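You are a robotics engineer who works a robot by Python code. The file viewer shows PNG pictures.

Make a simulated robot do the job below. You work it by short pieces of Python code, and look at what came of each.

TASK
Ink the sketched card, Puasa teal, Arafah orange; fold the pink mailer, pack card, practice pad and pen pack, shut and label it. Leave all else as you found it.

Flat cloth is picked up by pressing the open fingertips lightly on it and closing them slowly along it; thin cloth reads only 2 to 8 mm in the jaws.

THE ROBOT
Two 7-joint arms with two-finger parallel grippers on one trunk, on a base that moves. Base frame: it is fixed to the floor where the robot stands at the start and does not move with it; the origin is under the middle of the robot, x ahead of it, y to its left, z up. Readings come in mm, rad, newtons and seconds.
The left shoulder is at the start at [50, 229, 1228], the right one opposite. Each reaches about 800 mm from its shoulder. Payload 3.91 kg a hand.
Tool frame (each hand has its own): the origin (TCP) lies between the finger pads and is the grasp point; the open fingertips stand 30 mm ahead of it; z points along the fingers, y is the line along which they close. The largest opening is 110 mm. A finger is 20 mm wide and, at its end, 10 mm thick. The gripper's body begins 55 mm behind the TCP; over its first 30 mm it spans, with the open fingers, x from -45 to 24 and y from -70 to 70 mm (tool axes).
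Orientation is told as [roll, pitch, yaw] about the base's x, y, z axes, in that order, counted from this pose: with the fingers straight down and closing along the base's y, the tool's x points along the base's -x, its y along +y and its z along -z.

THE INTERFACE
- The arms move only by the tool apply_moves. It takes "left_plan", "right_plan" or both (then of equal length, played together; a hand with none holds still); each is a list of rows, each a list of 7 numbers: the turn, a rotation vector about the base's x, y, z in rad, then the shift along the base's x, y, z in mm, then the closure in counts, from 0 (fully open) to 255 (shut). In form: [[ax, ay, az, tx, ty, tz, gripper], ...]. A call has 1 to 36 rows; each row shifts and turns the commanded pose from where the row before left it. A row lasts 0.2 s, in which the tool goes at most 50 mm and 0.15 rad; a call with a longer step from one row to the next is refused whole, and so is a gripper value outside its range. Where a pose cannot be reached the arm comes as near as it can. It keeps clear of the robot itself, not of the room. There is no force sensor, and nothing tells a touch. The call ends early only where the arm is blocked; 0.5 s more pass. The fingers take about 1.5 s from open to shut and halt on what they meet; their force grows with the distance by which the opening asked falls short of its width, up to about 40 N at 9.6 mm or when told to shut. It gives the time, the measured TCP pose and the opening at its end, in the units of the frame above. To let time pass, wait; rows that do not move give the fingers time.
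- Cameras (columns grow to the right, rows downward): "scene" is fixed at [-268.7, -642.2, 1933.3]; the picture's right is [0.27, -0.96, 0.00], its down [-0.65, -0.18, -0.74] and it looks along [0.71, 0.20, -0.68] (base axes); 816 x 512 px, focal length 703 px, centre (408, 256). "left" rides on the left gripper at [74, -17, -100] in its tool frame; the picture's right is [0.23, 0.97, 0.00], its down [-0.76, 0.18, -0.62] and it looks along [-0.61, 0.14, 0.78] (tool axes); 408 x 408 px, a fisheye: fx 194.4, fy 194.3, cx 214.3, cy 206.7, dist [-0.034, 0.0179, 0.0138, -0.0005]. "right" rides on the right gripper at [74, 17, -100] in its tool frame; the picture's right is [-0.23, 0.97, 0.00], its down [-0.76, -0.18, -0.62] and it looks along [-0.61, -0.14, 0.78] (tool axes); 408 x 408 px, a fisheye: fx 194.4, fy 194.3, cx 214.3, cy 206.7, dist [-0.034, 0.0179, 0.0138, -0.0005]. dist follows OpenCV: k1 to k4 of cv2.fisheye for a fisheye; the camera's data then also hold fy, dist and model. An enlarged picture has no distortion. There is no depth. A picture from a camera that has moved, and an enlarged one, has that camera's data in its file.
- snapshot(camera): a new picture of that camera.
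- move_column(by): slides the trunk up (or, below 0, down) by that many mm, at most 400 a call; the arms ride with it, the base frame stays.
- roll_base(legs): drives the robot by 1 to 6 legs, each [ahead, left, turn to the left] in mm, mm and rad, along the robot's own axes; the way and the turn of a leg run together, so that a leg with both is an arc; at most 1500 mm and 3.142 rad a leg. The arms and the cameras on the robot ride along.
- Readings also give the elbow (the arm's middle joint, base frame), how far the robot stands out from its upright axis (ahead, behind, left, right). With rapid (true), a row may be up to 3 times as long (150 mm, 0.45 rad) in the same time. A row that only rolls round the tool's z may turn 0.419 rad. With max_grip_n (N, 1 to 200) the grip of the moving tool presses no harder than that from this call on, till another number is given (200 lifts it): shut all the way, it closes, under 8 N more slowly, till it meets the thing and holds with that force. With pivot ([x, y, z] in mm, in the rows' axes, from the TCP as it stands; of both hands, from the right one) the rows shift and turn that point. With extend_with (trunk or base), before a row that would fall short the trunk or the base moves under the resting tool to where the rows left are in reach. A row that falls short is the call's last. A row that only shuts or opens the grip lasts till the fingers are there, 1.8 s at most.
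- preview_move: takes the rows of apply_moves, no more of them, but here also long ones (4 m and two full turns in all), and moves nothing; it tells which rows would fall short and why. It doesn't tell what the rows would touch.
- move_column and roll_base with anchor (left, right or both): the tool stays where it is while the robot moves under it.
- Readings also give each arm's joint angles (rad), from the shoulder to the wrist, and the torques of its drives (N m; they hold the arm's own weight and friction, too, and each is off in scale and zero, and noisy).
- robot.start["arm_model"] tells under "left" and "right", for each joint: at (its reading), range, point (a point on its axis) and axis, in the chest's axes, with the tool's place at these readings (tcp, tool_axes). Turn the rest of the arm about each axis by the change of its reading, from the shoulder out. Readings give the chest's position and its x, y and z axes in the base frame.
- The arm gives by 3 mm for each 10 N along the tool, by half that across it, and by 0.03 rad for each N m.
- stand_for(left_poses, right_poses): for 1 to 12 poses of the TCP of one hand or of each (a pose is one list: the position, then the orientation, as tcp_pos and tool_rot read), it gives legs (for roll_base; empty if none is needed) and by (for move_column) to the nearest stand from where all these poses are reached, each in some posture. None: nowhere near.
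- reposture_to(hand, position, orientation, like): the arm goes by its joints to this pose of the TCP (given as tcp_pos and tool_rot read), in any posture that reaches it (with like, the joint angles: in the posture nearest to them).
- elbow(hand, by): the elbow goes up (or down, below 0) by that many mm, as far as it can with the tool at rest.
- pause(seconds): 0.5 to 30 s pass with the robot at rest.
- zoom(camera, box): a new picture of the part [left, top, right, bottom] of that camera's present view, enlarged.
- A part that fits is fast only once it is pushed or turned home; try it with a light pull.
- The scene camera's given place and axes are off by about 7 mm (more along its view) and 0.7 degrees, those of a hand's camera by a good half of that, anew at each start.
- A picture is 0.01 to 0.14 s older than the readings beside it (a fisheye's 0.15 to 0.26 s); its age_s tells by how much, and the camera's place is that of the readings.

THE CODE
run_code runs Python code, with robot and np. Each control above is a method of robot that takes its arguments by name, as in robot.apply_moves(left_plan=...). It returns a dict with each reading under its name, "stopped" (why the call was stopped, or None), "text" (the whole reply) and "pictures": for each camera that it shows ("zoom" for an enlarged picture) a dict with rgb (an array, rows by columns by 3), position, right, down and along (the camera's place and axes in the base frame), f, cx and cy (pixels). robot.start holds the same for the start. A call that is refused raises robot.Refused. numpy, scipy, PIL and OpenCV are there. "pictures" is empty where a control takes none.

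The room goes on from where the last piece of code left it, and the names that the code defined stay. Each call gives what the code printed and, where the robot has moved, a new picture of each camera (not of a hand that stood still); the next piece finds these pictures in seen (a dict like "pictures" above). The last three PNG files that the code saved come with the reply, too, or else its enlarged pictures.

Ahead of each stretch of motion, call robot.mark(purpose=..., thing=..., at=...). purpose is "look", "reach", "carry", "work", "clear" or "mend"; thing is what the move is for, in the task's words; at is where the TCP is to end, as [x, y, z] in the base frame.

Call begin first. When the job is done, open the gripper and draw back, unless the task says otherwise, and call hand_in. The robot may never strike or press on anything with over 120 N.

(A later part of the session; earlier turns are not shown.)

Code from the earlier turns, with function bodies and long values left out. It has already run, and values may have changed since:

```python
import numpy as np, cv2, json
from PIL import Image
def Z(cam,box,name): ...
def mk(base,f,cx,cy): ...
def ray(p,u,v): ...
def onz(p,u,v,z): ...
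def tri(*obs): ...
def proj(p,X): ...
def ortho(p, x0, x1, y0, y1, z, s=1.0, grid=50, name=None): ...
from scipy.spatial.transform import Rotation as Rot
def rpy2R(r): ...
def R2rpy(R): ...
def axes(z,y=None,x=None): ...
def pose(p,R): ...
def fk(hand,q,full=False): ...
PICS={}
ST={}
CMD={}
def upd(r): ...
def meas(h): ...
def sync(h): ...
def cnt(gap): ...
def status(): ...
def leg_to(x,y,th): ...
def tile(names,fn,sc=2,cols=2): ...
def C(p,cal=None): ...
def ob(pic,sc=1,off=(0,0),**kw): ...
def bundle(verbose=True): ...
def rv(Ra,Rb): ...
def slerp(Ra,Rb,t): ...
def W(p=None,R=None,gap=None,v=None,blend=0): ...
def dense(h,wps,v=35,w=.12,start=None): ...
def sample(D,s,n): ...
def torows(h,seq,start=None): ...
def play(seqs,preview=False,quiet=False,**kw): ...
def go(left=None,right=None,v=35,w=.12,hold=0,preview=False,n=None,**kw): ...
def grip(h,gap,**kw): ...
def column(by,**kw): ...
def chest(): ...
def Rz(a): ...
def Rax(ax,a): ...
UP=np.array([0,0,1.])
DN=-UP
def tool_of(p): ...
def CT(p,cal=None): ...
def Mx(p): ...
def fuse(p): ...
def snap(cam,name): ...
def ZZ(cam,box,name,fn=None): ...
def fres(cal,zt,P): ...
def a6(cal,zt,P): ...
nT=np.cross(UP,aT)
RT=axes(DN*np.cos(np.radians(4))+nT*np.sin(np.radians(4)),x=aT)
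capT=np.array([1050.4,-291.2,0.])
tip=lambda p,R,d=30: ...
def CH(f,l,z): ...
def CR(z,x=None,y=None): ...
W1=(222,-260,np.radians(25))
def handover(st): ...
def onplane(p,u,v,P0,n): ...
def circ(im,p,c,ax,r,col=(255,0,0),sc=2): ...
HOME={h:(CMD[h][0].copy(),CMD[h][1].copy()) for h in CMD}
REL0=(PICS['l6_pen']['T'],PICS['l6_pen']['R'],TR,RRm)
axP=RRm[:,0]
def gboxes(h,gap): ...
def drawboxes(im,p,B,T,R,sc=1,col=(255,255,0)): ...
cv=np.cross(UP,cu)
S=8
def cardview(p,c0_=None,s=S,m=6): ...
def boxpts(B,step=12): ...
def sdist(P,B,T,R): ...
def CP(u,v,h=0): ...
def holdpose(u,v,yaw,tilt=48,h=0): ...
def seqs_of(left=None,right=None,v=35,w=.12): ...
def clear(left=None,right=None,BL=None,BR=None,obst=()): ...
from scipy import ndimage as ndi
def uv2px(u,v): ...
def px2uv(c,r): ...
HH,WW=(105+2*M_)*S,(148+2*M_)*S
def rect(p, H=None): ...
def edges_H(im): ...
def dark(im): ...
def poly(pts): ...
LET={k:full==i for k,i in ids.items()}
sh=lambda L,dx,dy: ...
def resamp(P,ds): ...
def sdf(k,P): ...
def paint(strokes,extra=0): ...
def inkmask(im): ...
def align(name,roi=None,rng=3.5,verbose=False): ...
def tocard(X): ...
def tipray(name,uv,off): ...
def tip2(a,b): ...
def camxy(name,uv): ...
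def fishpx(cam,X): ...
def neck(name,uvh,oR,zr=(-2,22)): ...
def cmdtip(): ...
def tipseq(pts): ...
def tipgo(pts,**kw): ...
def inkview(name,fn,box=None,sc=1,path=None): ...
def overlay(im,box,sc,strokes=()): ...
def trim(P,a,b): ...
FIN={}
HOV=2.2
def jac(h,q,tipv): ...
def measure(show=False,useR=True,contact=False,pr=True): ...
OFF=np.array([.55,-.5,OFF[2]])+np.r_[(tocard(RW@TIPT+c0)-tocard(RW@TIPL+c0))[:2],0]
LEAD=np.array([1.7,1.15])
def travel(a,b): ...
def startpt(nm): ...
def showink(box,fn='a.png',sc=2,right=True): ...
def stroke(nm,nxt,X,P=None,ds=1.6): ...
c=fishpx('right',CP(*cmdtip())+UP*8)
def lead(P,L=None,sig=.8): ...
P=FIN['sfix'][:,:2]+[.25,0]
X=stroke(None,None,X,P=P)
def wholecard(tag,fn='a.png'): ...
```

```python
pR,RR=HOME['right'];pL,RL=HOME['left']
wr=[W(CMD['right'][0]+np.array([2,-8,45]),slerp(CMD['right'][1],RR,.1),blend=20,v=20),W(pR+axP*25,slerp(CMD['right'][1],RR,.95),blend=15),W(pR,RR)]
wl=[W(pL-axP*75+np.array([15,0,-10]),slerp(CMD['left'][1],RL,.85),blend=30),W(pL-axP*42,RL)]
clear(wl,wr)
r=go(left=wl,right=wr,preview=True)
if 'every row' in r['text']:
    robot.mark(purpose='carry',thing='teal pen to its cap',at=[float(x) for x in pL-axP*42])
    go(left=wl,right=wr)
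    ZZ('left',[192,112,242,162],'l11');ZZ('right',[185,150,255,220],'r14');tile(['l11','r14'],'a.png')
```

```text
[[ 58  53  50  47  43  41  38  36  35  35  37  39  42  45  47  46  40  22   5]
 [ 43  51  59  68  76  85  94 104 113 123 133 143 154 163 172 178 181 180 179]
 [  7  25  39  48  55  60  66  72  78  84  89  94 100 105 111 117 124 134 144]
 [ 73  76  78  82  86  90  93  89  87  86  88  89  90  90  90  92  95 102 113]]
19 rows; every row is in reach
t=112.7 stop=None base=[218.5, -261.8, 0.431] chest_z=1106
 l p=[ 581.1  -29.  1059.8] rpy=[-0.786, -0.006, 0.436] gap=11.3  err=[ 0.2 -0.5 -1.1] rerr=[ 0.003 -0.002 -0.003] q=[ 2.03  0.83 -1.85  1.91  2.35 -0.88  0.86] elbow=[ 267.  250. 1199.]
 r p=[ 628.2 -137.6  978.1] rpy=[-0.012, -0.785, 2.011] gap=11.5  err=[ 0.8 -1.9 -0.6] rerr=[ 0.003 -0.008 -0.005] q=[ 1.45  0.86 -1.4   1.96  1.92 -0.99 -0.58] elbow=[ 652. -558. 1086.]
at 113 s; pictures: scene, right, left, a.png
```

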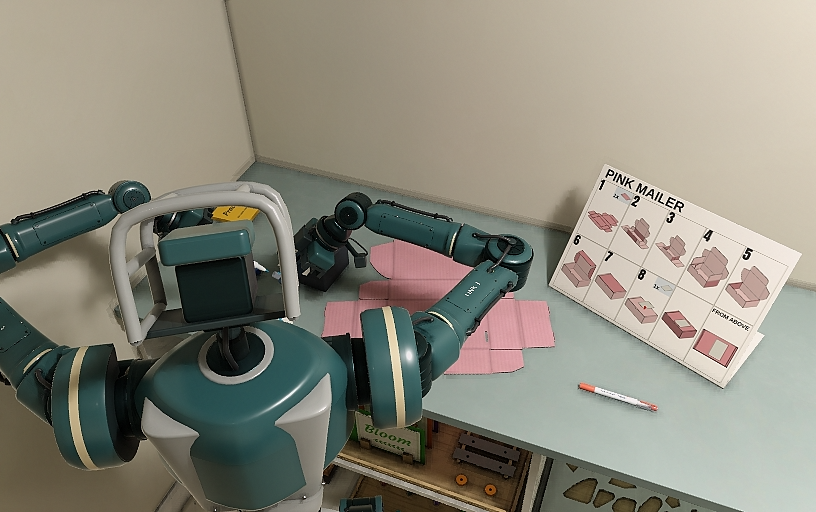

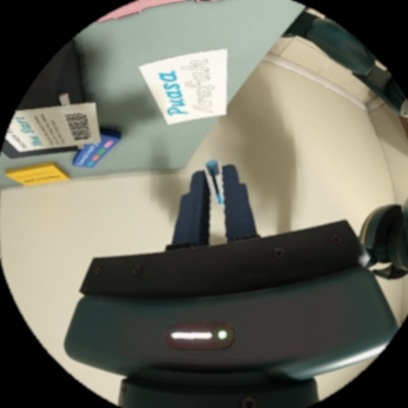

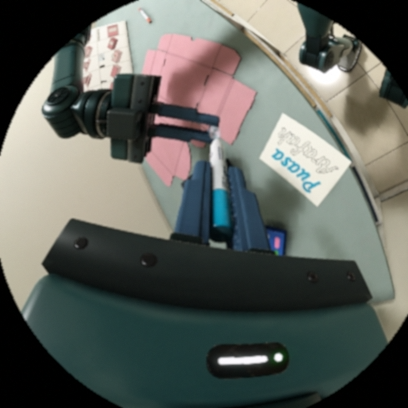

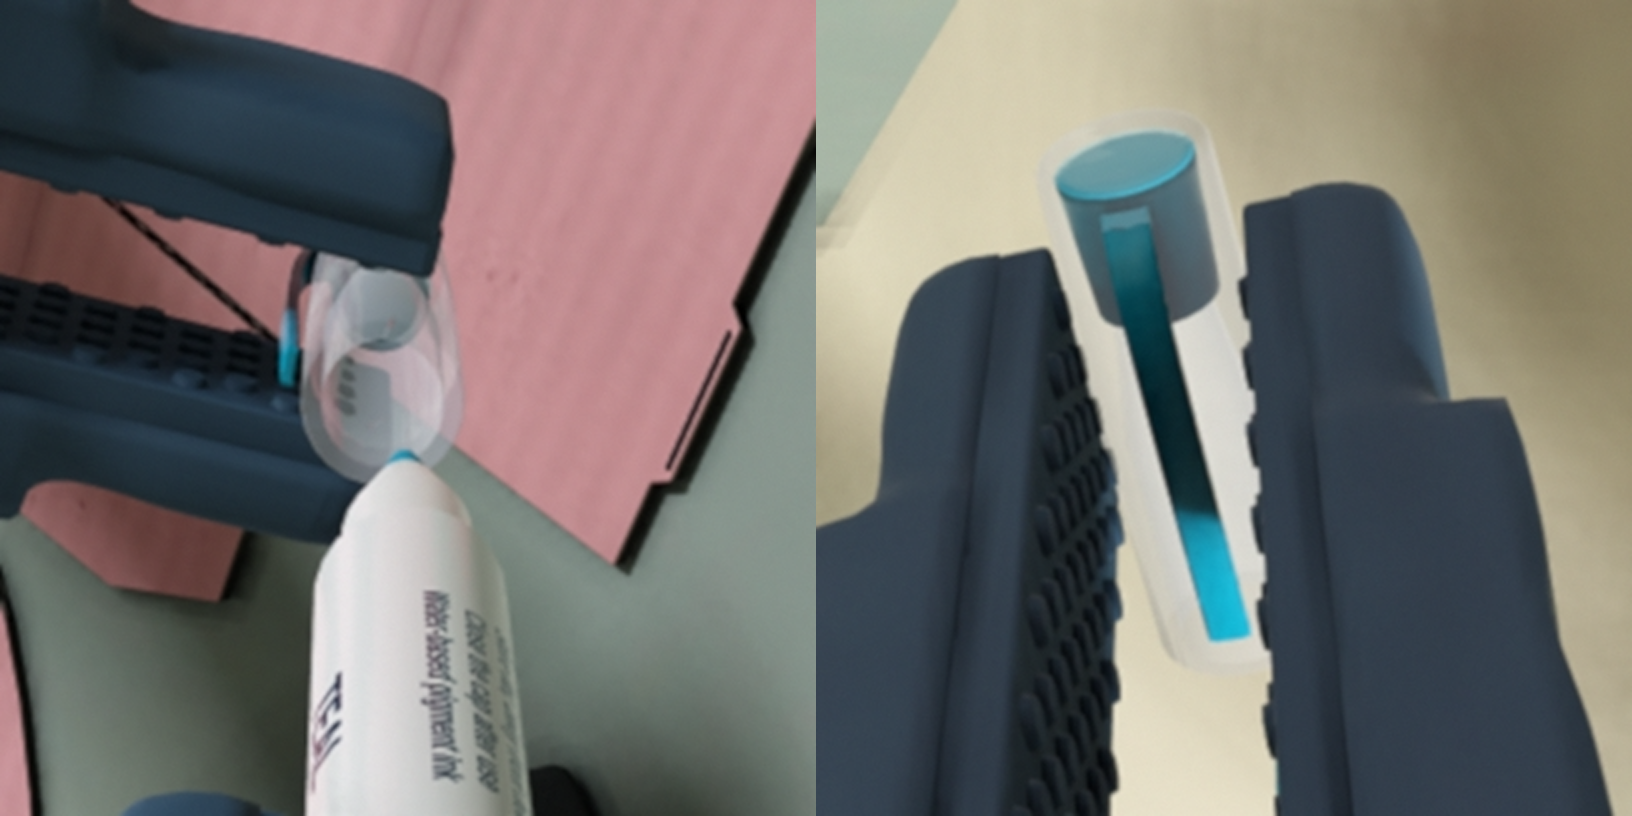

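```python
TL,RLm=PICS['l11']['T'],PICS['l11']['R'];TR,RRm=PICS['r14']['T'],PICS['r14']['R']
print('cap by readings',RLm.T@(TR+RRm@[-22,0,26]-TL),RLm.T@RRm[:,0]);print('seated',REL0[1].T@(REL0[2]+REL0[3]@[-22,0,26]-REL0[0]))
for z in(120,122,124): print(onplane(CT('l11'),382/2,398/2,np.array([0,0,z]),UP))
print('tip',onplane(CT('l11'),403/2,450/2,np.array([0,0,108.3]),UP))
```

```text
cap by readings [  3.3071  -1.0504 119.2193] [ 0.0001 -0.0001  1.    ]
seated [ 3.3141 -0.133  80.0515]
[  3.9047  -1.6503 120.    ]
[  3.3116  -1.4967 122.    ]
[  2.7186  -1.3431 124.    ]
tip [  4.0767  -0.169  108.3   ]
at 113 s; pictures: none, as the robot has not moved
```

```python
b=CMD['left'][0]+RLm@np.array([-.2,-1.2,0]);ax=RLm[:,2];seat=39.5
robot.mark(purpose='work',thing='cap of the teal pen',at=[float(x) for x in b+ax*seat])
tq0=np.array(ST['left_joint torques'])
r=go(left=[W(b+ax*8,v=6),W(b+ax*28,v=7),W(b+ax*(seat+4.5),v=3)]);print(r['text'].split('chest axes')[1][60:])
print(tq0,ST['left_joint torques'])
ZZ('left',[165,120,275,230],'l12');ZZ('right',[165,130,275,240],'r15');tile(['l6_pen','l12','r9_pen','r15'],'a.png',sc=1.5)
TL,RLm=PICS['l12']['T'],PICS['l12']['R'];TR,RRm=PICS['r15']['T'],PICS['r15']['R']
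print('cap by readings',RLm.T@(TR+RRm@[-22,0,26]-TL))
```

```text
t=115.2 stop=None base=[218.5, -261.8, 0.431] chest_z=1106
 l p=[ 593.   -55.3 1030.5] rpy=[-0.785, -0.006, 0.435] gap=11.3  err=[-1.8  2.  -0.1] rerr=[ 0.004 -0.001 -0.004] q=[ 1.97  0.74 -1.87  1.92  2.29 -0.78  0.91] elbow=[ 295.  240. 1192.]
 r p=[ 628.8 -139.6  978. ] rpy=[-0.011, -0.782, 2.013] gap=11.5  err=[ 1.4 -3.9 -0.7] rerr=[ 0.    -0.008 -0.002] q=[ 1.45  0.86 -1.4   1.96  1.92 -0.99 -0.58] elbow=[ 651. -559. 1085.]
 1.0]]
[13.02 -1.56  6.96 -2.63  0.3   0.52 -0.02] [12.33, -2.34, 6.58, -2.07, 0.44, 0.57, -0.03]
cap by readings [ 3.7262 -1.2214 80.0712]
at 115 s; pictures: scene, left, a.png
```

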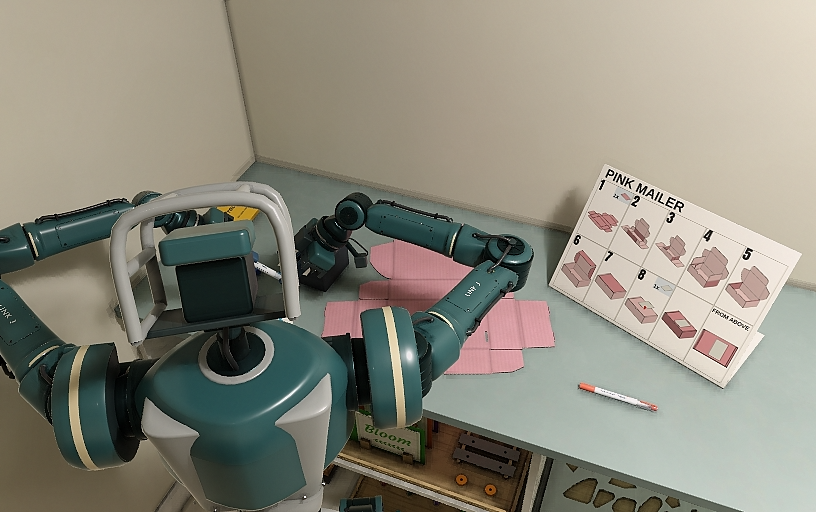

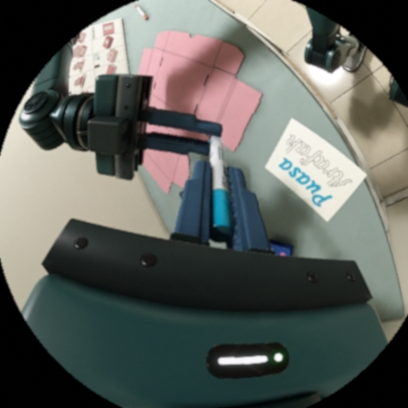

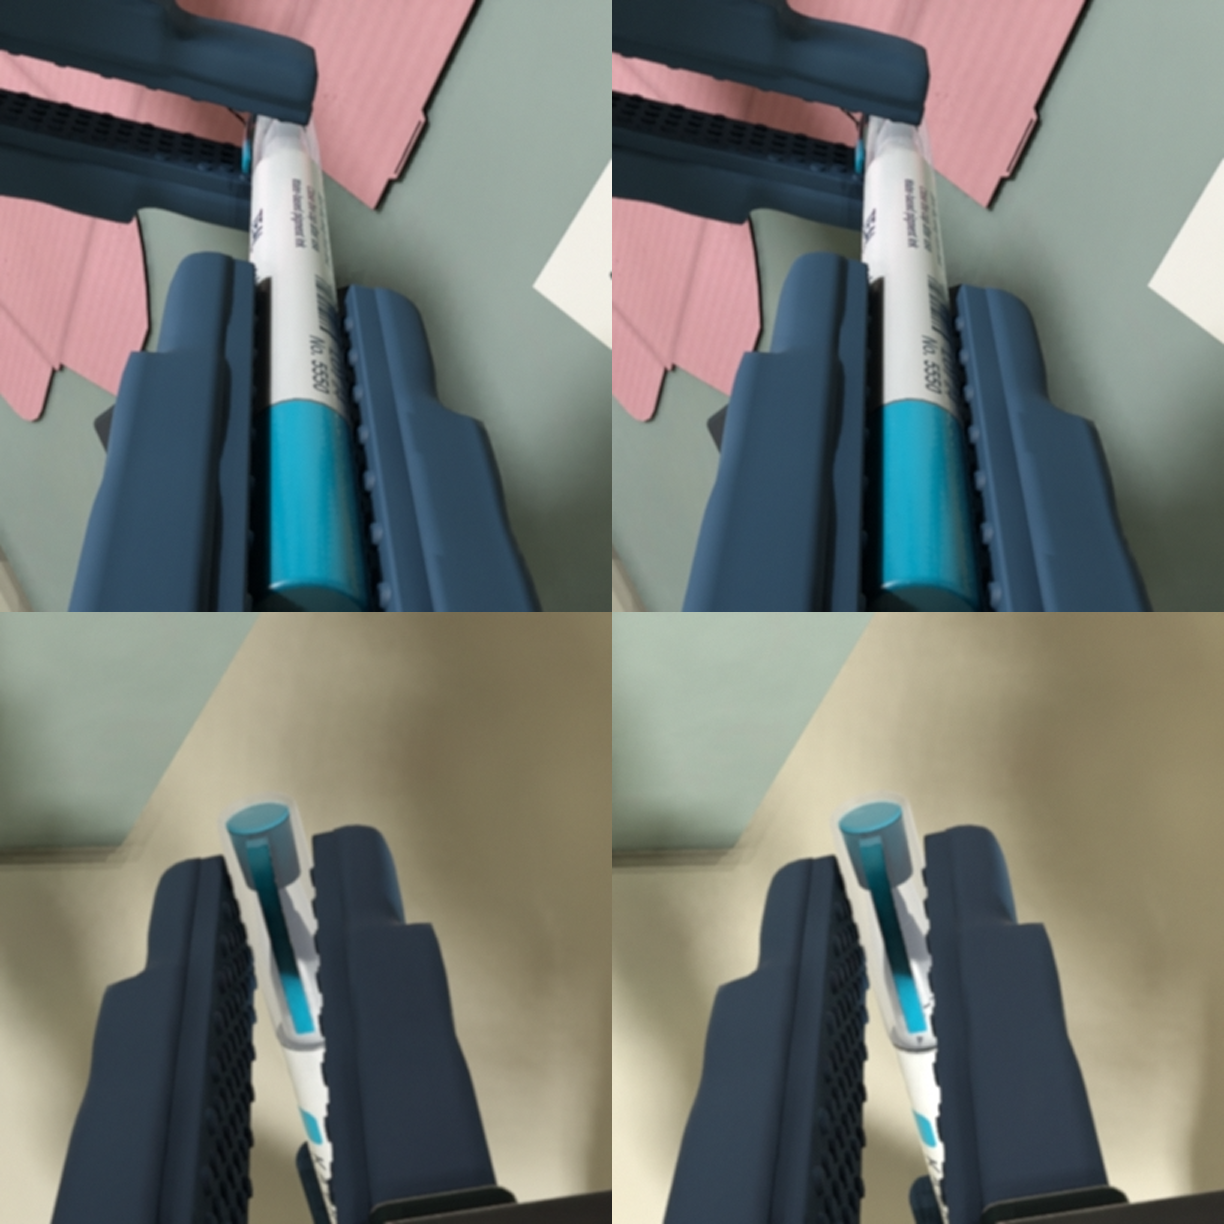

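```python
ZZ('right',[200,185,240,225],'r15b')
go(left=W(b+ax*(seat+10),v=2.5));print(ST['left_joint torques'],ST['right_joint torques'])
ZZ('right',[200,185,240,225],'r16')
go(left=W(b+ax*(seat-3),v=3.5));print(ST['left_joint torques'],ST['right_joint torques'])
ZZ('right',[200,185,240,225],'r17');ZZ('left',[165,120,275,230],'l13')
TL,RLm=PICS['l13']['T'],PICS['l13']['R'];TR,RRm=PICS['r17']['T'],PICS['r17']['R']
print('cap by readings',RLm.T@(TR+RRm@[-22,0,26]-TL))
tile(['r15b','r16','r17'],'a.png',sc=1.4,cols=3)
```

```text
t=116.0 stop=None base=[218.5, -261.8, 0.431] chest_z=1106
 l p=[ 595.3  -55.7 1027. ] rpy=[-0.785, -0.006, 0.435] gap=11.3  err=[-1.1  5.1  0.3] rerr=[ 0.004 -0.001 -0.004] q=[ 1.97  0.74 -1.87  1.92  2.29 -0.77  0.91] elbow=[ 296.  240. 1195.]
 r p=[ 629.8 -140.5  975.4] rpy=[-0.009, -0.777, 2.008] gap=11.5  err=[ 2.4 -4.8 -3.3] rerr=[-0.005 -0.009 -0.005] q=[ 1.45  0.86 -1.4   1.96  1.92 -0.99 -0.58] elbow=[ 650. -557. 1081.]
[10.69, -3.91, 6.13, -1.53, 0.47, 0.84, -0.08] [11.14, -1.86, 12.9, 1.44, 1.61, 2.86, 0.07]
t=117.5 stop=None base=[218.5, -261.8, 0.431] chest_z=1104
 l p=[ 592.   -53.4 1032.9] rpy=[-0.786, -0.004, 0.438] gap=11.3  err=[-0.5 -0.9 -3. ] rerr=[ 0.003 -0.    -0.001] q=[ 2.    0.75 -1.89  1.92  2.31 -0.77  0.89] elbow=[ 292.  239. 1200.]
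 r p=[ 627.8 -137.8  980.8] rpy=[-0.015, -0.791, 2.016] gap=11.5  err=[ 0.4 -2.1  2.1] rerr=[ 0.01  -0.007 -0.002] q=[ 1.45  0.85 -1.39  1.96  1.92 -0.99 -0.58] elbow=[ 652. -557. 1084.]
[14.57, 0.7, 7.38, -2.93, 0.49, 0.0, -0.09] [8.43, 1.46, 7.46, -0.46, -0.5, -0.03, 0.02]
cap by readings [ 2.615  -1.2741 79.1809]
at 117 s; pictures: scene, a.png
```

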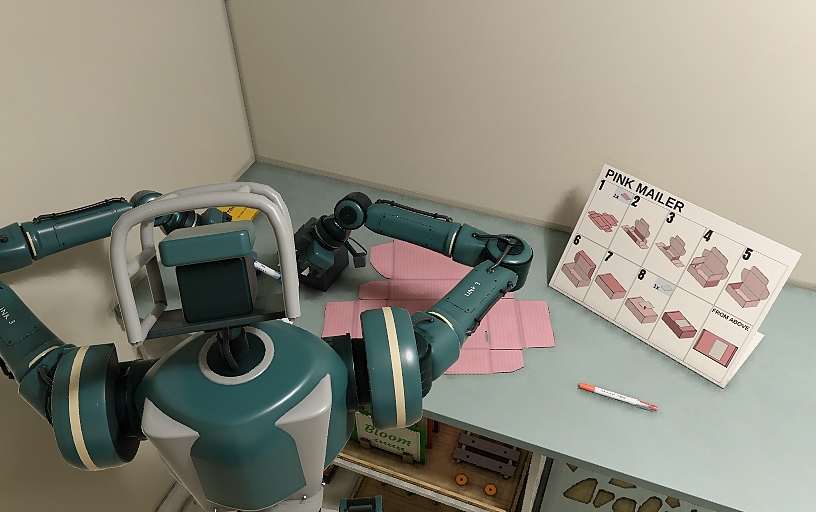

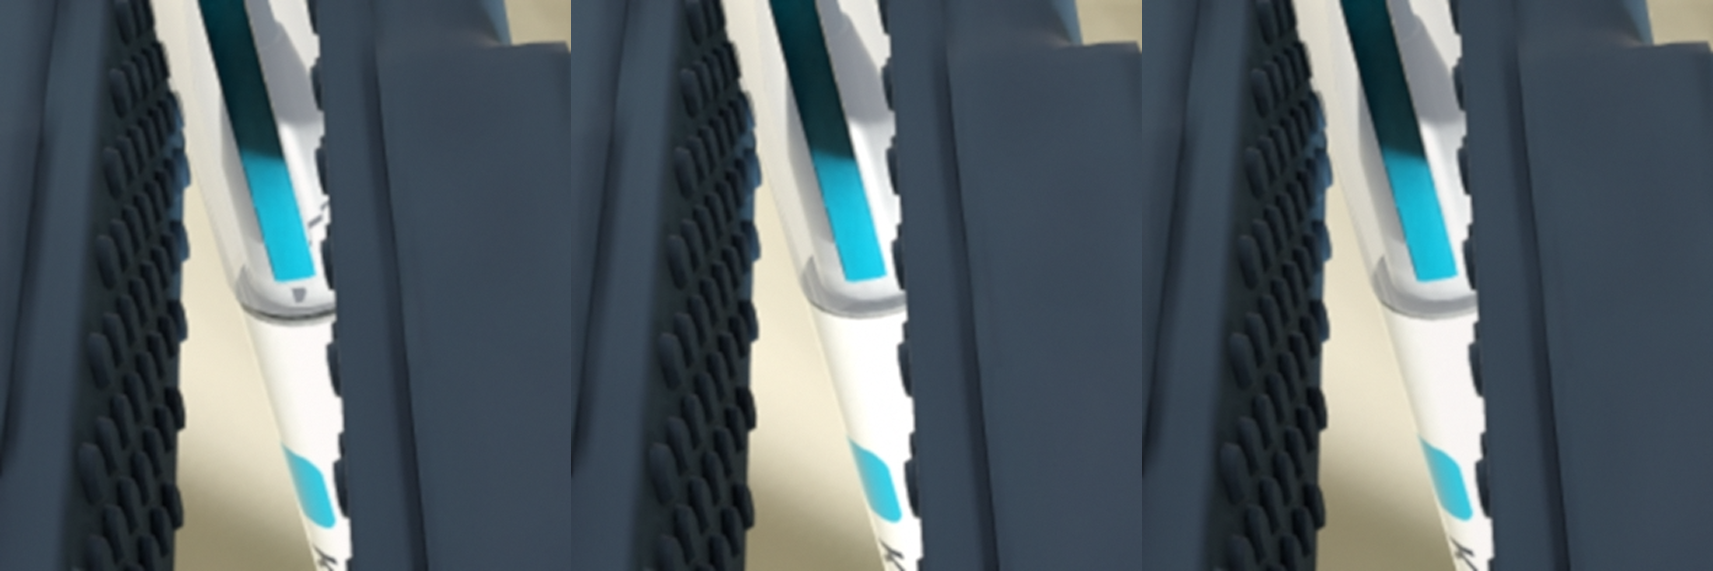

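```python
def base_to(st,**kw):
    c,A=chest();ST['robot x, y, heading']=[c[0],c[1],np.arctan2(A[1,0],A[0,0])]
    r=upd(robot.roll_base(legs=[leg_to(*st)],**kw));print('base:',r['stopped'],ST['chest position'],np.degrees(np.arctan2(ST['chest axes'][0][1],ST['chest axes'][0][0])))
    for h in CMD:
        if kw.get('anchor') not in(h,'both'): sync(h)
    return r
robot.mark(purpose='clear',thing='teal pen',at=[float(x) for x in b-ax*45])
p=b+ax*seat
play({'left':[(p,CMD['left'][1],255.),(p,CMD['left'][1],cnt(32)),(p,CMD['left'][1],cnt(32))]},quiet=True)
go(left=W(p-ax*90,gap=32,v=25))
robot.mark(purpose='carry',thing='teal pen',at=[1052,-290,833])
WT=(226,-322,np.radians(74))
base_to(WT,anchor='right');status()
pT=tip(capT+nT*5+UP*802.6,RT)
wr=[W(pT+UP*140-nT*150,slerp(CMD['right'][1],RT,.9),blend=100),W(pT+UP*60-nT*12,RT,blend=30),W(pT+UP*14,v=18)]
r=go(right=wr,preview=True)
if 'every row' in r['text']:
    go(right=wr);ZZ('right',[160,110,270,220],'r18');ortho(C('r18'),1000,1090,-340,-230,803,8,grid=10,name='a.png')
```

```text
t=119.9 stop=None base=[218.5, -261.8, 0.431] chest_z=1105
 l p=[ 564.3    4.5 1097. ] rpy=[-0.786, -0.004, 0.438] gap=31.7  err=[-1.9  1.4 -0.5] rerr=[ 0.003 -0.    -0.001] q=[ 2.09  0.91 -1.81  1.88  2.42 -1.02  0.82] elbow=[ 238.  256. 1203.]
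 r p=[ 629.5 -138.6  978.2] rpy=[-0.011, -0.784, 2.01] gap=11.5  err=[ 2.1 -2.9 -0.5] rerr=[ 0.002 -0.008 -0.005] q=[ 1.45  0.86 -1.4   1.96  1.92 -0.99 -0.58] elbow=[ 651. -556. 1081.]
base: None [226.3, -321.8, 1105.5] 73.81771594537307
t=127.2 stop=None base=[227.9, -322.1, 1.288] chest_z=1106
 l p=[ 250.1  113.2 1097.7] rpy=[-0.785, -0.006, 1.294] gap=31.7  err=[0. 0. 0.] rerr=[0. 0. 0.] q=[ 2.08  0.91 -1.81  1.88  2.42 -1.02  0.82] elbow=[-152.   31. 1201.]
 r p=[ 630.  -138.1  979.1] rpy=[-0.016, -0.786, 2.014] gap=11.5  err=[ 2.6 -2.4  0.4] rerr=[ 0.005 -0.01  -0.004] q=[ 1.42  2.17 -1.45  2.48  2.01 -0.8  -0.58] elbow=[ 676. -563. 1130.]
18 rows; every row is in reach
t=131.3 stop=None base=[227.9, -322.1, 1.288] chest_z=1106
 l p=[ 250.2  113.3 1097.6] rpy=[-0.785, -0.006, 1.294] gap=31.7  err=[ 0.1  0.1 -0.1] rerr=[0. 0. 0.] q=[ 2.08  0.91 -1.81  1.88  2.42 -1.02  0.82] elbow=[-152.   31. 1201.]
 r p=[1056.6 -294.4  847.5] rpy=[-0.082, -0.002, 1.868] gap=11.5  err=[ 3.4 -4.   1. ] rerr=[ 0.005 -0.011  0.006] q=[ 1.04  1.55 -1.36  0.7   1.81 -1.27 -1.45] elbow=[ 764. -399. 1095.]
at 131 s; pictures: scene, right, left, a.png
```

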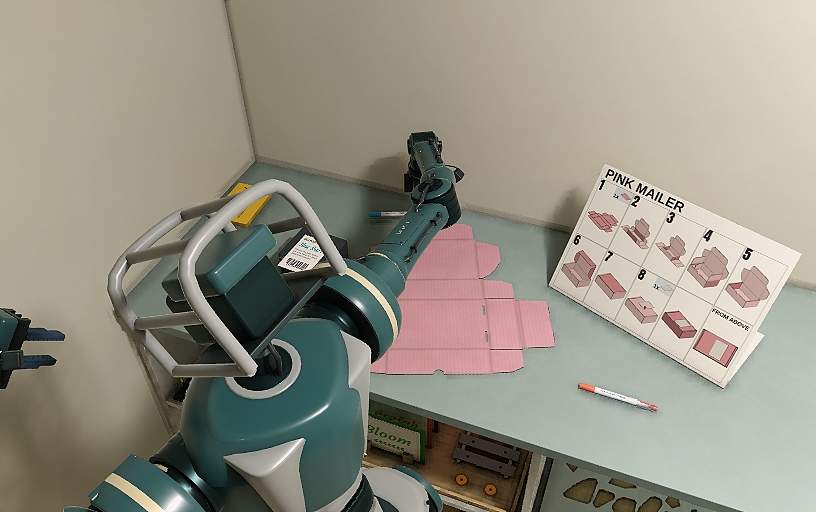

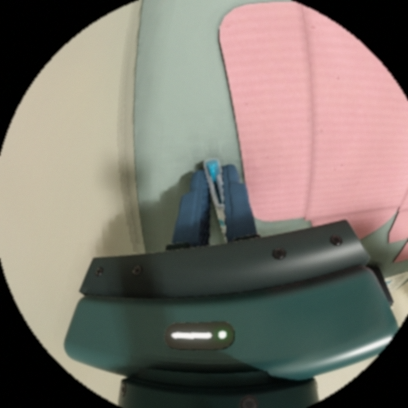

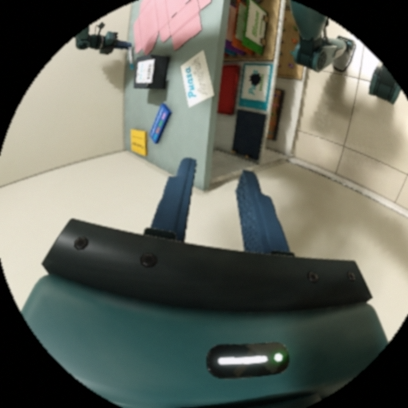

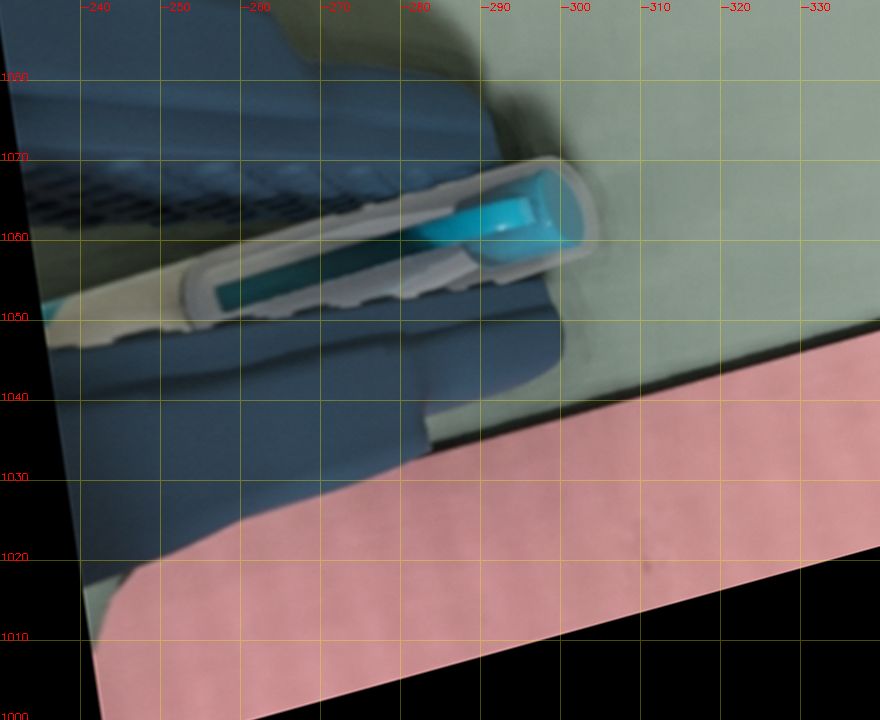

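```python
CMD['right'][0]=CMD['right'][0]+np.array([2,-2.6,0]);CMD['right'][1]=Rot.from_rotvec([.002,-.008,0]).as_matrix()@CMD['right'][1]
p=CMD['right'][0].copy();p[2]=831.8
go(right=W(p,RT,v=4))
robot.mark(purpose='clear',thing='teal pen',at=[745,-380,950])
grip('right',19,quiet=True)
ZZ('right',[160,110,270,220],'r19')
aO=onz(C('s_orange'),641,329,806)-onz(C('s_orange'),158,181,806);print(onz(C('s_orange'),641,329,806),onz(C('s_orange'),158,181,806),np.linalg.norm(aO));aO/=np.linalg.norm(aO)
RO=axes(DN,x=aO)
go(right=[W(p+UP*45-nT*5,v=15,blend=15),W(p+UP*100-nT*100,gap=34,blend=60),W([745,-380,950],Rz(49)@RO)])
snap('right','r20');ZZ('right',[110,20,300,190],'r20b');ZZ('scene',[355,195,440,245],'t','b.png');tile(['r19','r20b'],'a.png')
```

```text
t=132.7 stop=None base=[227.8, -322.1, 1.288] chest_z=1106
 l p=[ 249.6  113.3 1097.6] rpy=[-0.785, -0.006, 1.294] gap=31.7  err=[-0.5  0.1 -0.1] rerr=[0. 0. 0.] q=[ 2.08  0.91 -1.81  1.88  2.42 -1.02  0.82] elbow=[-152.   31. 1201.]
 r p=[1056.3 -293.1  833.5] rpy=[-0.072, -0.006, 1.869] gap=11.5  err=[ 1.1 -0.1  1.7] rerr=[ 0.006 -0.     0.007] q=[ 1.01  1.52 -1.38  0.65  1.85 -1.25 -1.48] elbow=[ 768. -391. 1091.]
[ 617.1496 -880.9099  806.    ] [ 634.4485 -732.8051  806.    ] 149.1116554208085
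t=136.6 stop=None base=[227.9, -322.1, 1.288] chest_z=1105
 l p=[ 250.2  113.6 1097.7] rpy=[-0.786, -0.005, 1.297] gap=31.7  err=[0.1 0.4 0. ] rerr=[-0.001 -0.001  0.003] q=[ 2.09  0.91 -1.81  1.88  2.42 -1.02  0.82] elbow=[-152.   31. 1201.]
 r p=[ 745.  -378.8  950.6] rpy=[-0.007, -0.001, 2.307] gap=33.5  err=[0.  1.2 0.6] rerr=[ 0.005 -0.005 -0.003] q=[ 1.44  2.56 -1.42  2.29  1.7  -1.56 -1.29] elbow=[ 567. -626. 1141.]
at 137 s; pictures: scene, right, b.png, a.png
```

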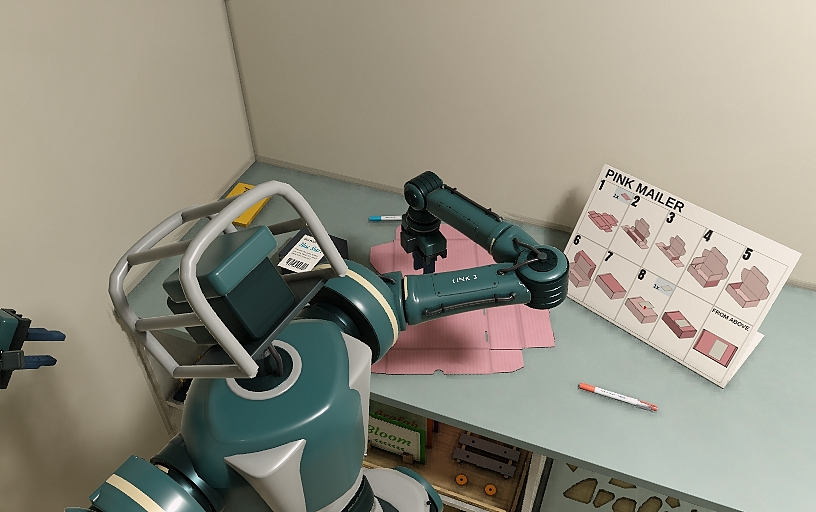

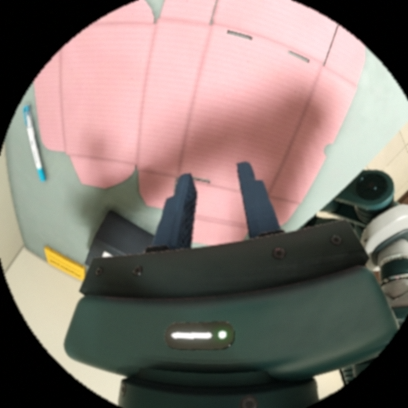

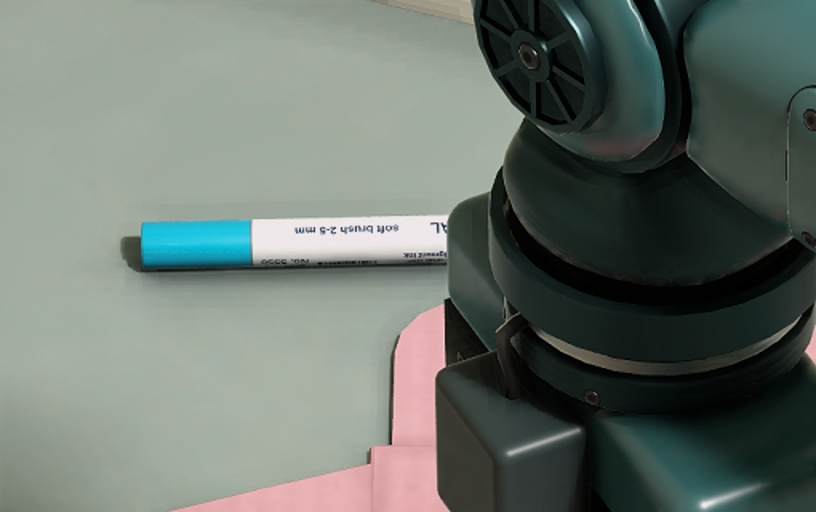

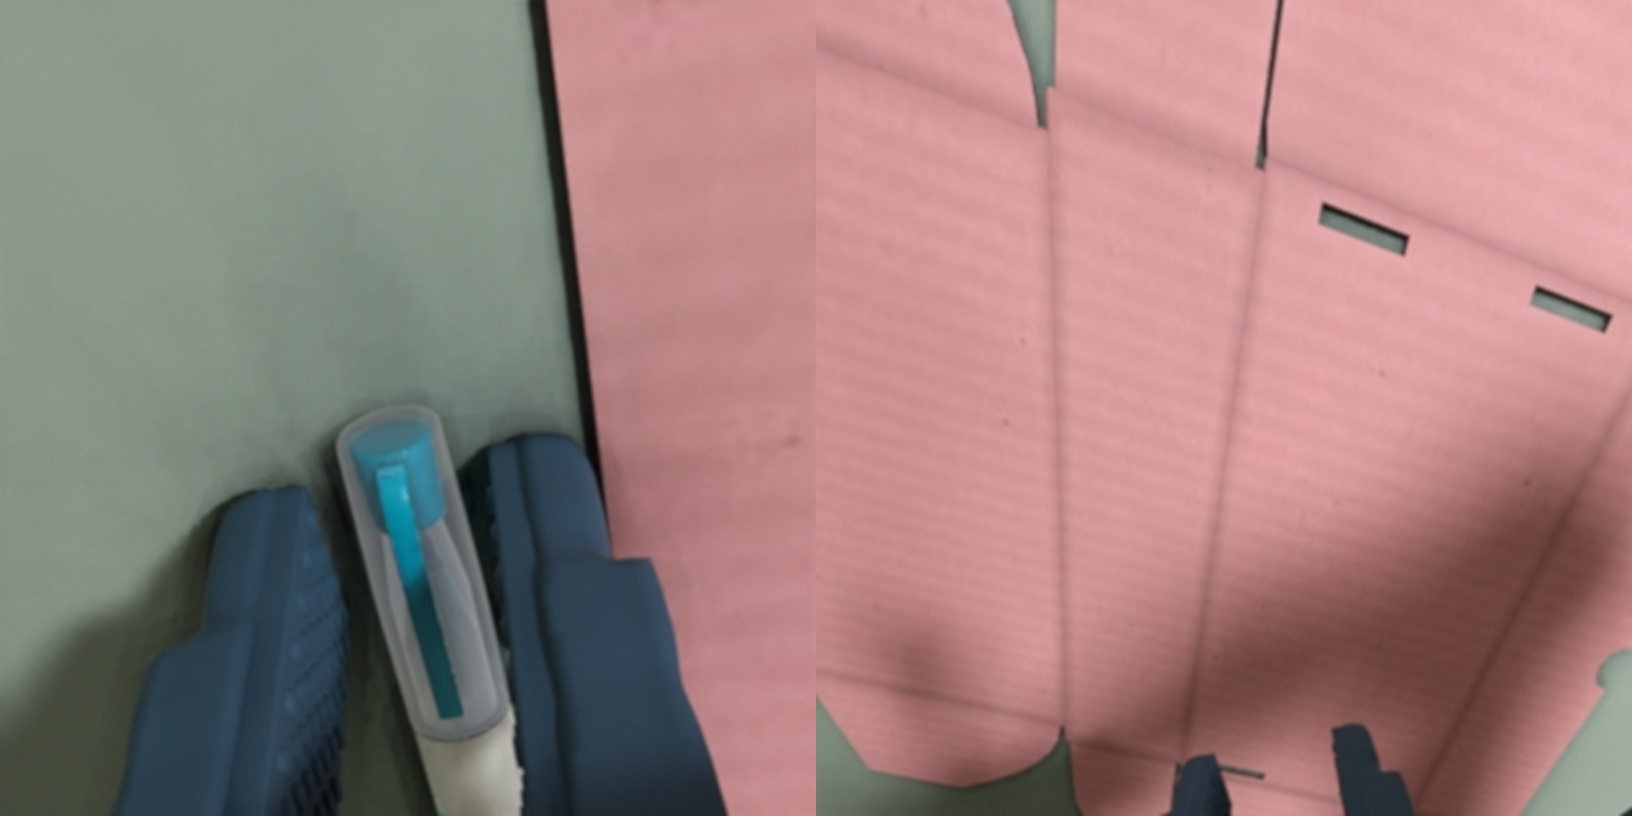

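```python
capO=np.array([619,-865,0.])
robot.mark(purpose='reach',thing='orange pen',at=[619,-865,832])
base_to(W1)
wr=[W(capO+UP*915+np.array([-25,35,0]),RO,blend=25),W(capO+UP*868,RO,v=25)]
r=go(right=wr,preview=True)
if 'every row' in r['text']:
    go(right=wr);ZZ('right',[160,110,270,220],'r21');ortho(C('r21'),590,660,-895,-800,806,10,grid=5,name='a.png');print(PICS['r21']['T'])
```

```text
base: None [221.8, -259.7, 1105.2] 25.455462208714973
9 rows; every row is in reach
t=141.5 stop=None base=[220.6, -260.4, 0.446] chest_z=1102
 l p=[ 563.6    9.7 1095.4] rpy=[-0.783, -0.007, 0.453] gap=31.7  err=[ 0.3 -0.2 -0.1] rerr=[0. 0. 0.] q=[ 2.09  0.91 -1.8   1.88  2.42 -1.03  0.82] elbow=[ 231.  255. 1199.]
 r p=[ 617.9 -863.7  867.3] rpy=[-0.002, 0.0, 1.453] gap=33.5  err=[-1.1  1.3 -0.7] rerr=[-0.    -0.002 -0.002] q=[ 1.49  2.15 -1.7   1.41  1.65 -1.38 -1.76] elbow=[ 343. -753. 1116.]
[ 618.3439 -863.076   867.0321]
at 141 s; pictures: scene, right, left, a.png
```

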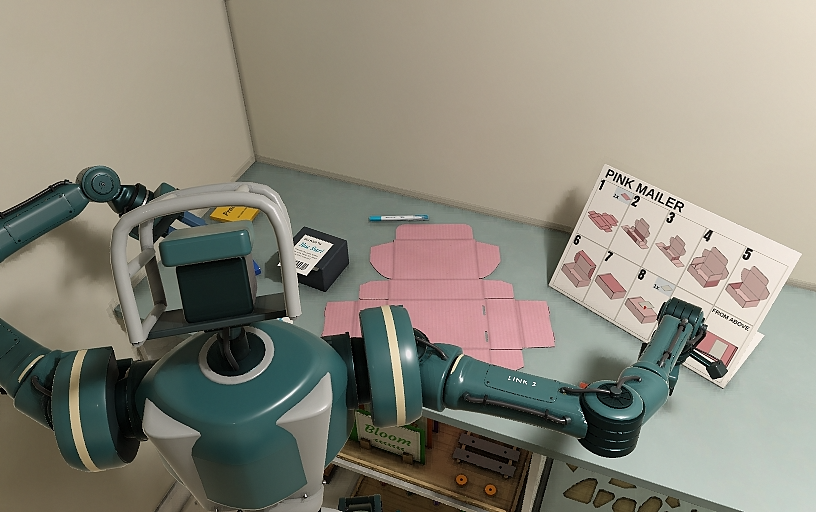

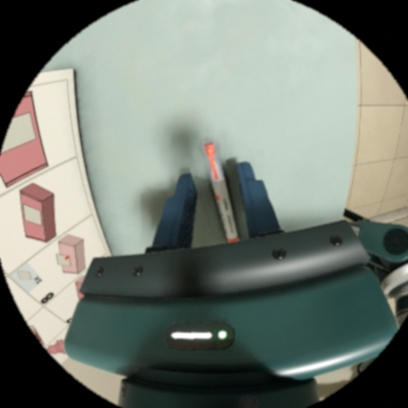

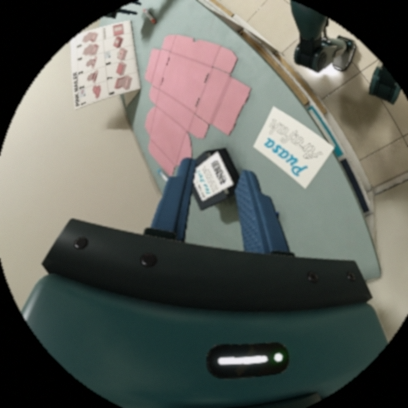

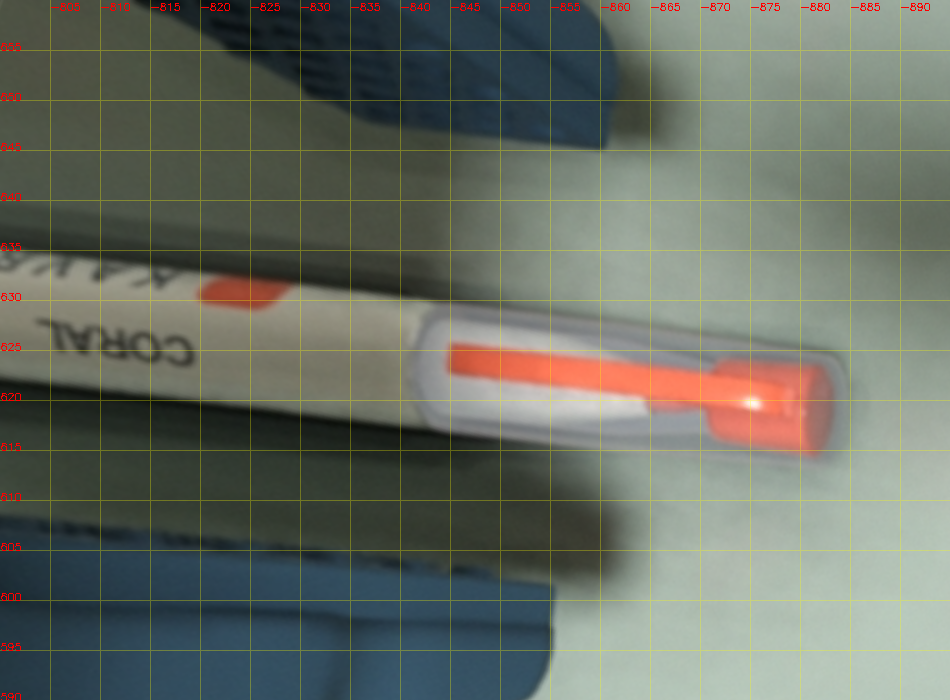

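```python
aO=np.array([-.109,-.994,0]);aO/=np.linalg.norm(aO);RO=axes(DN,x=aO);pO=np.array([621.4,-866.8,831.6])
go(right=[W(pO+UP*12,RO,gap=24,v=12),W(pO,v=5)])
grip('right',0);ZZ('right',[165,130,275,240],'r22');TO=PICS['r22']['T'];print(TO);PENZ=TO[2]-806.2
pR,RR=HOME['right'];pL,RL=HOME['left']
TLm,RLm=meas('left');axP=RLm[:,2];RR=axes(np.cross(axP,-RLm[:,0])*-1,x=axP);print(RR,HOME['right'][1])
pR=TLm+axP*(102+88)-RR[:,2]*PENZ;print(pR)
wr=[W(pO+UP*70+np.array([0,15,0]),v=25,blend=50),W([635,-520,950],slerp(RO,RR,.35),blend=150),W(pR+axP*45+UP*10,RR,blend=25),W(pR,RR,v=20)]
r=go(right=wr,preview=True)
if 'every row' in r['text'] and ST['right_finger_gap']>10 and RR[2,2]<0:
    robot.mark(purpose='carry',thing='orange pen',at=[float(x) for x in pR])
    go(right=wr,v=45);ZZ('left',[165,90,275,200],'l14');ZZ('right',[165,130,275,240],'r23');tile(['l14','r23'],'a.png')
```

```text
t=142.9 stop=None base=[220.6, -260.4, 0.446] chest_z=1102
 l p=[ 563.5    9.8 1095.5] rpy=[-0.783, -0.007, 0.453] gap=31.7  err=[ 0.2 -0.1  0. ] rerr=[0. 0. 0.] q=[ 2.09  0.91 -1.8   1.88  2.42 -1.03  0.82] elbow=[ 231.  255. 1199.]
 r p=[ 619.6 -866.6  831.7] rpy=[-0.004, 0.0, 1.453] gap=23.3  err=[-1.8  0.2  0.1] rerr=[-0.    -0.004 -0.009] q=[ 1.52  2.12 -1.83  1.37  1.66 -1.28 -1.78] elbow=[ 350. -756. 1109.]
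t=143.7 stop=None base=[220.6, -260.4, 0.446] chest_z=1102
 l p=[ 563.5    9.8 1095.5] rpy=[-0.783, -0.007, 0.453] gap=31.7  err=[ 0.2 -0.1  0. ] rerr=[0. 0. 0.] q=[ 2.09  0.91 -1.8   1.88  2.42 -1.03  0.82] elbow=[ 231.  255. 1199.]
 r p=[ 619.6 -866.6  831.8] rpy=[-0.004, -0.003, 1.465] gap=11.6  err=[-1.8  0.2  0.2] rerr=[ 0.003 -0.004  0.003] q=[ 1.52  2.12 -1.83  1.37  1.66 -1.28 -1.79] elbow=[ 350. -756. 1109.]
[ 620.3045 -866.0479  831.5328]
[[ 0.3132 -0.8991 -0.3058]
 [-0.6321 -0.4377  0.6395]
 [-0.7088 -0.007  -0.7054]] [[ 0.2988 -0.9063 -0.2988]
 [-0.6409 -0.4226  0.6409]
 [-0.7071  0.     -0.7071]]
[ 630.753  -126.4964  978.7008]
26 rows; every row is in reach
t=148.3 stop=None base=[220.6, -260.4, 0.446] chest_z=1106
 l p=[ 563.5    9.8 1095.4] rpy=[-0.783, -0.007, 0.451] gap=31.7  err=[ 0.2 -0.1 -0.1] rerr=[ 0.     0.    -0.002] q=[ 2.08  0.91 -1.81  1.88  2.42 -1.02  0.82] elbow=[ 231.  256. 1201.]
 r p=[ 630.3 -126.   978.8] rpy=[-0.015, -0.789, 2.034] gap=11.6  err=[-0.5  0.5  0.1] rerr=[ 0.003 -0.003 -0.   ] q=[ 1.49  0.84 -1.45  1.94  1.95 -0.96 -0.61] elbow=[ 660. -548. 1086.]
at 148 s; pictures: scene, right, a.png
```

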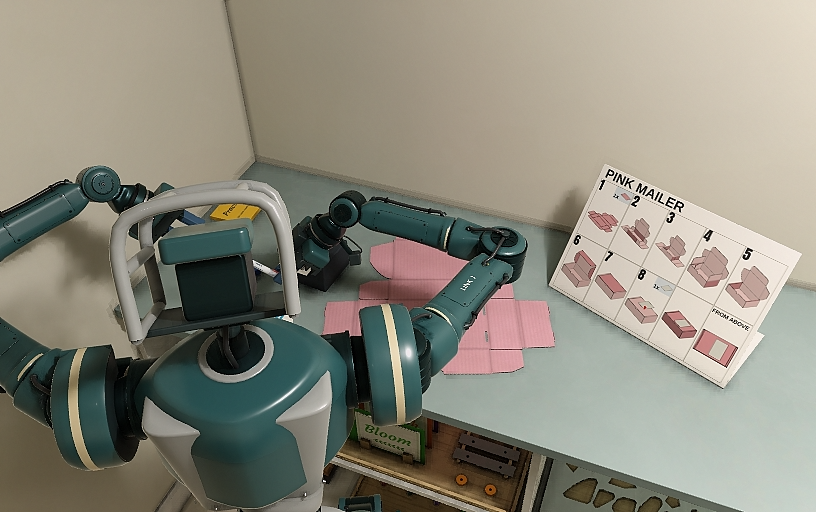

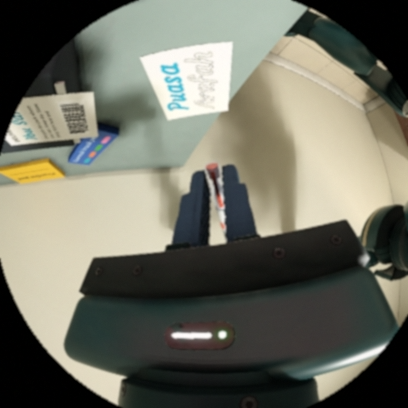

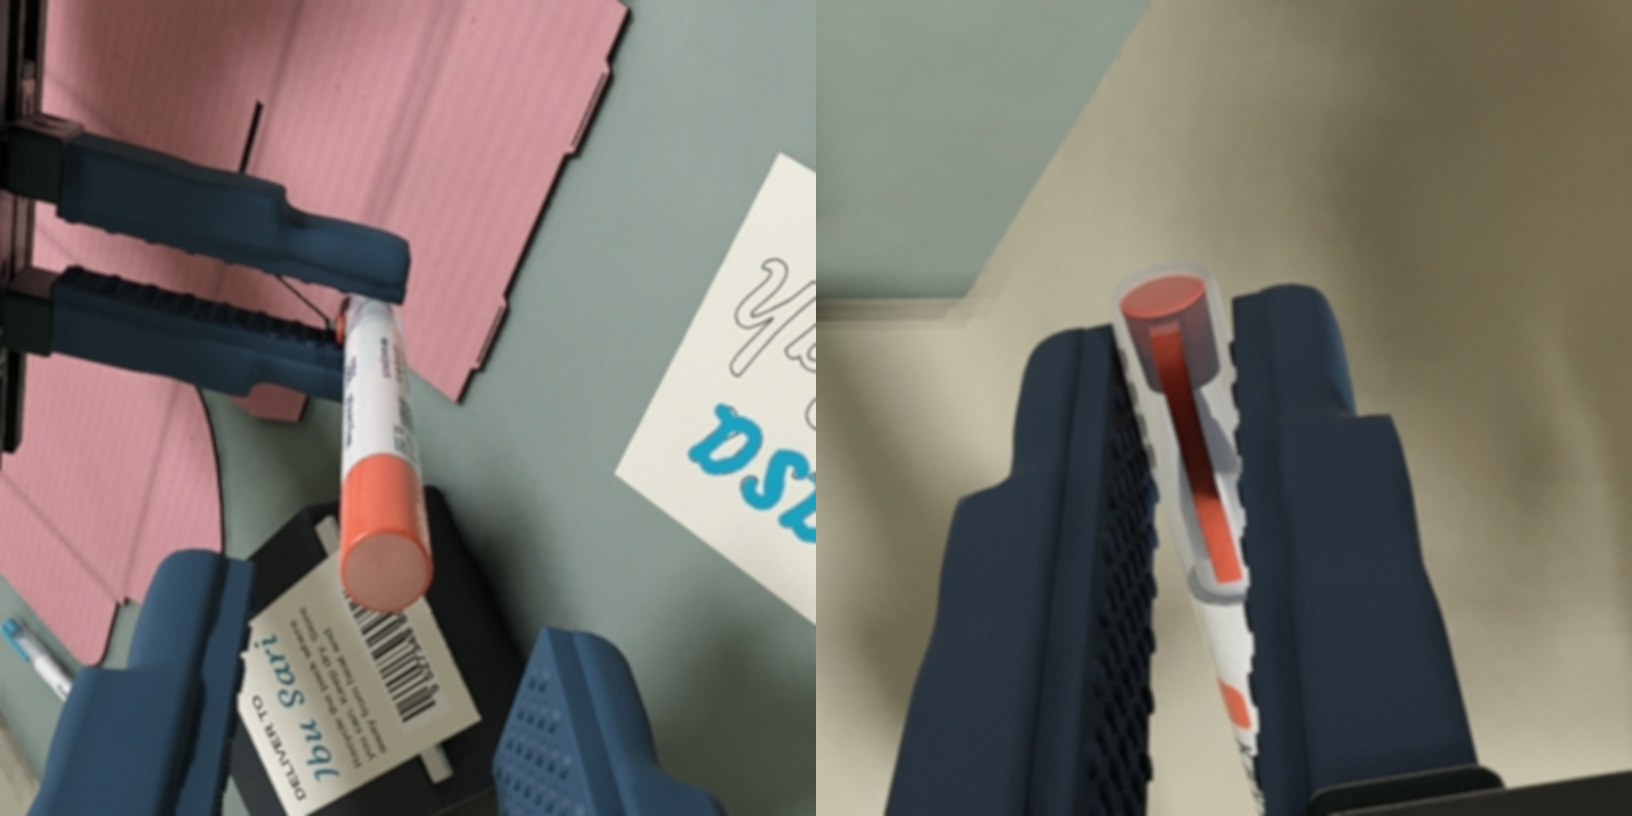

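```python
TL,RLm=PICS['l14']['T'],PICS['l14']['R'];TR,RRm=PICS['r23']['T'],PICS['r23']['R']
for nm,uv in(('rear',(386,571)),('mouth',(373,330))):
    X=onplane(C('l14'),uv[0]/2,uv[1]/2,TR,RRm[:,1]);print(nm,'in L',np.round(RLm.T@(X-TL),1),'in R',np.round(RRm.T@(X-TR),1))
    if nm=='rear': rear=RLm.T@(X-TL)
print(RLm.T@RRm[:,0])
pL=CMD['left'][0]+RLm@np.array([rear[0]-2,rear[1]-.3,rear[2]+31]);RL=CMD['left'][1]
robot.mark(purpose='reach',thing='orange pen',at=[float(x) for x in pL])
go(left=W(pL,v=22))
ZZ('left',[165,120,275,230],'l15')
im=cv2.resize(PICS['l15']['rgb'],None,fx=2,fy=2,interpolation=cv2.INTER_CUBIC)
for z in(-29,-1,81): circ(im,CT('l15'),np.array([3,0,z]),UP,6.3)
Image.fromarray(im).save('a.png')
TL,RLm=PICS['l15']['T'],PICS['l15']['R'];print(RLm.T@(TR+RRm@[-131,0,PENZ]-TL))
```

```text
rear in L [-0.5  1.2 58.7] in R [-131.6    0.    25.8]
mouth in L [ -0.9   0.6 181.7] in R [-8.6 -0.  25. ]
[-0.0038  0.0009  1.    ]
t=150.0 stop=None base=[220.6, -260.4, 0.446] chest_z=1106
 l p=[ 593.2  -45.9 1030.3] rpy=[-0.783, -0.007, 0.451] gap=31.7  err=[-0.  -0.7 -1. ] rerr=[ 0.     0.    -0.002] q=[ 1.96  0.75 -1.86  1.92  2.28 -0.79  0.9 ] elbow=[ 286.  241. 1194.]
 r p=[ 630.4 -126.5  978.7] rpy=[-0.014, -0.789, 2.032] gap=11.6  err=[-0.4 -0.  -0. ] rerr=[ 0.002 -0.002 -0.002] q=[ 1.49  0.84 -1.45  1.94  1.95 -0.96 -0.61] elbow=[ 658. -547. 1088.]
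[  1.7027  -0.5423 -30.906 ]
at 150 s; pictures: scene, left, a.png
```

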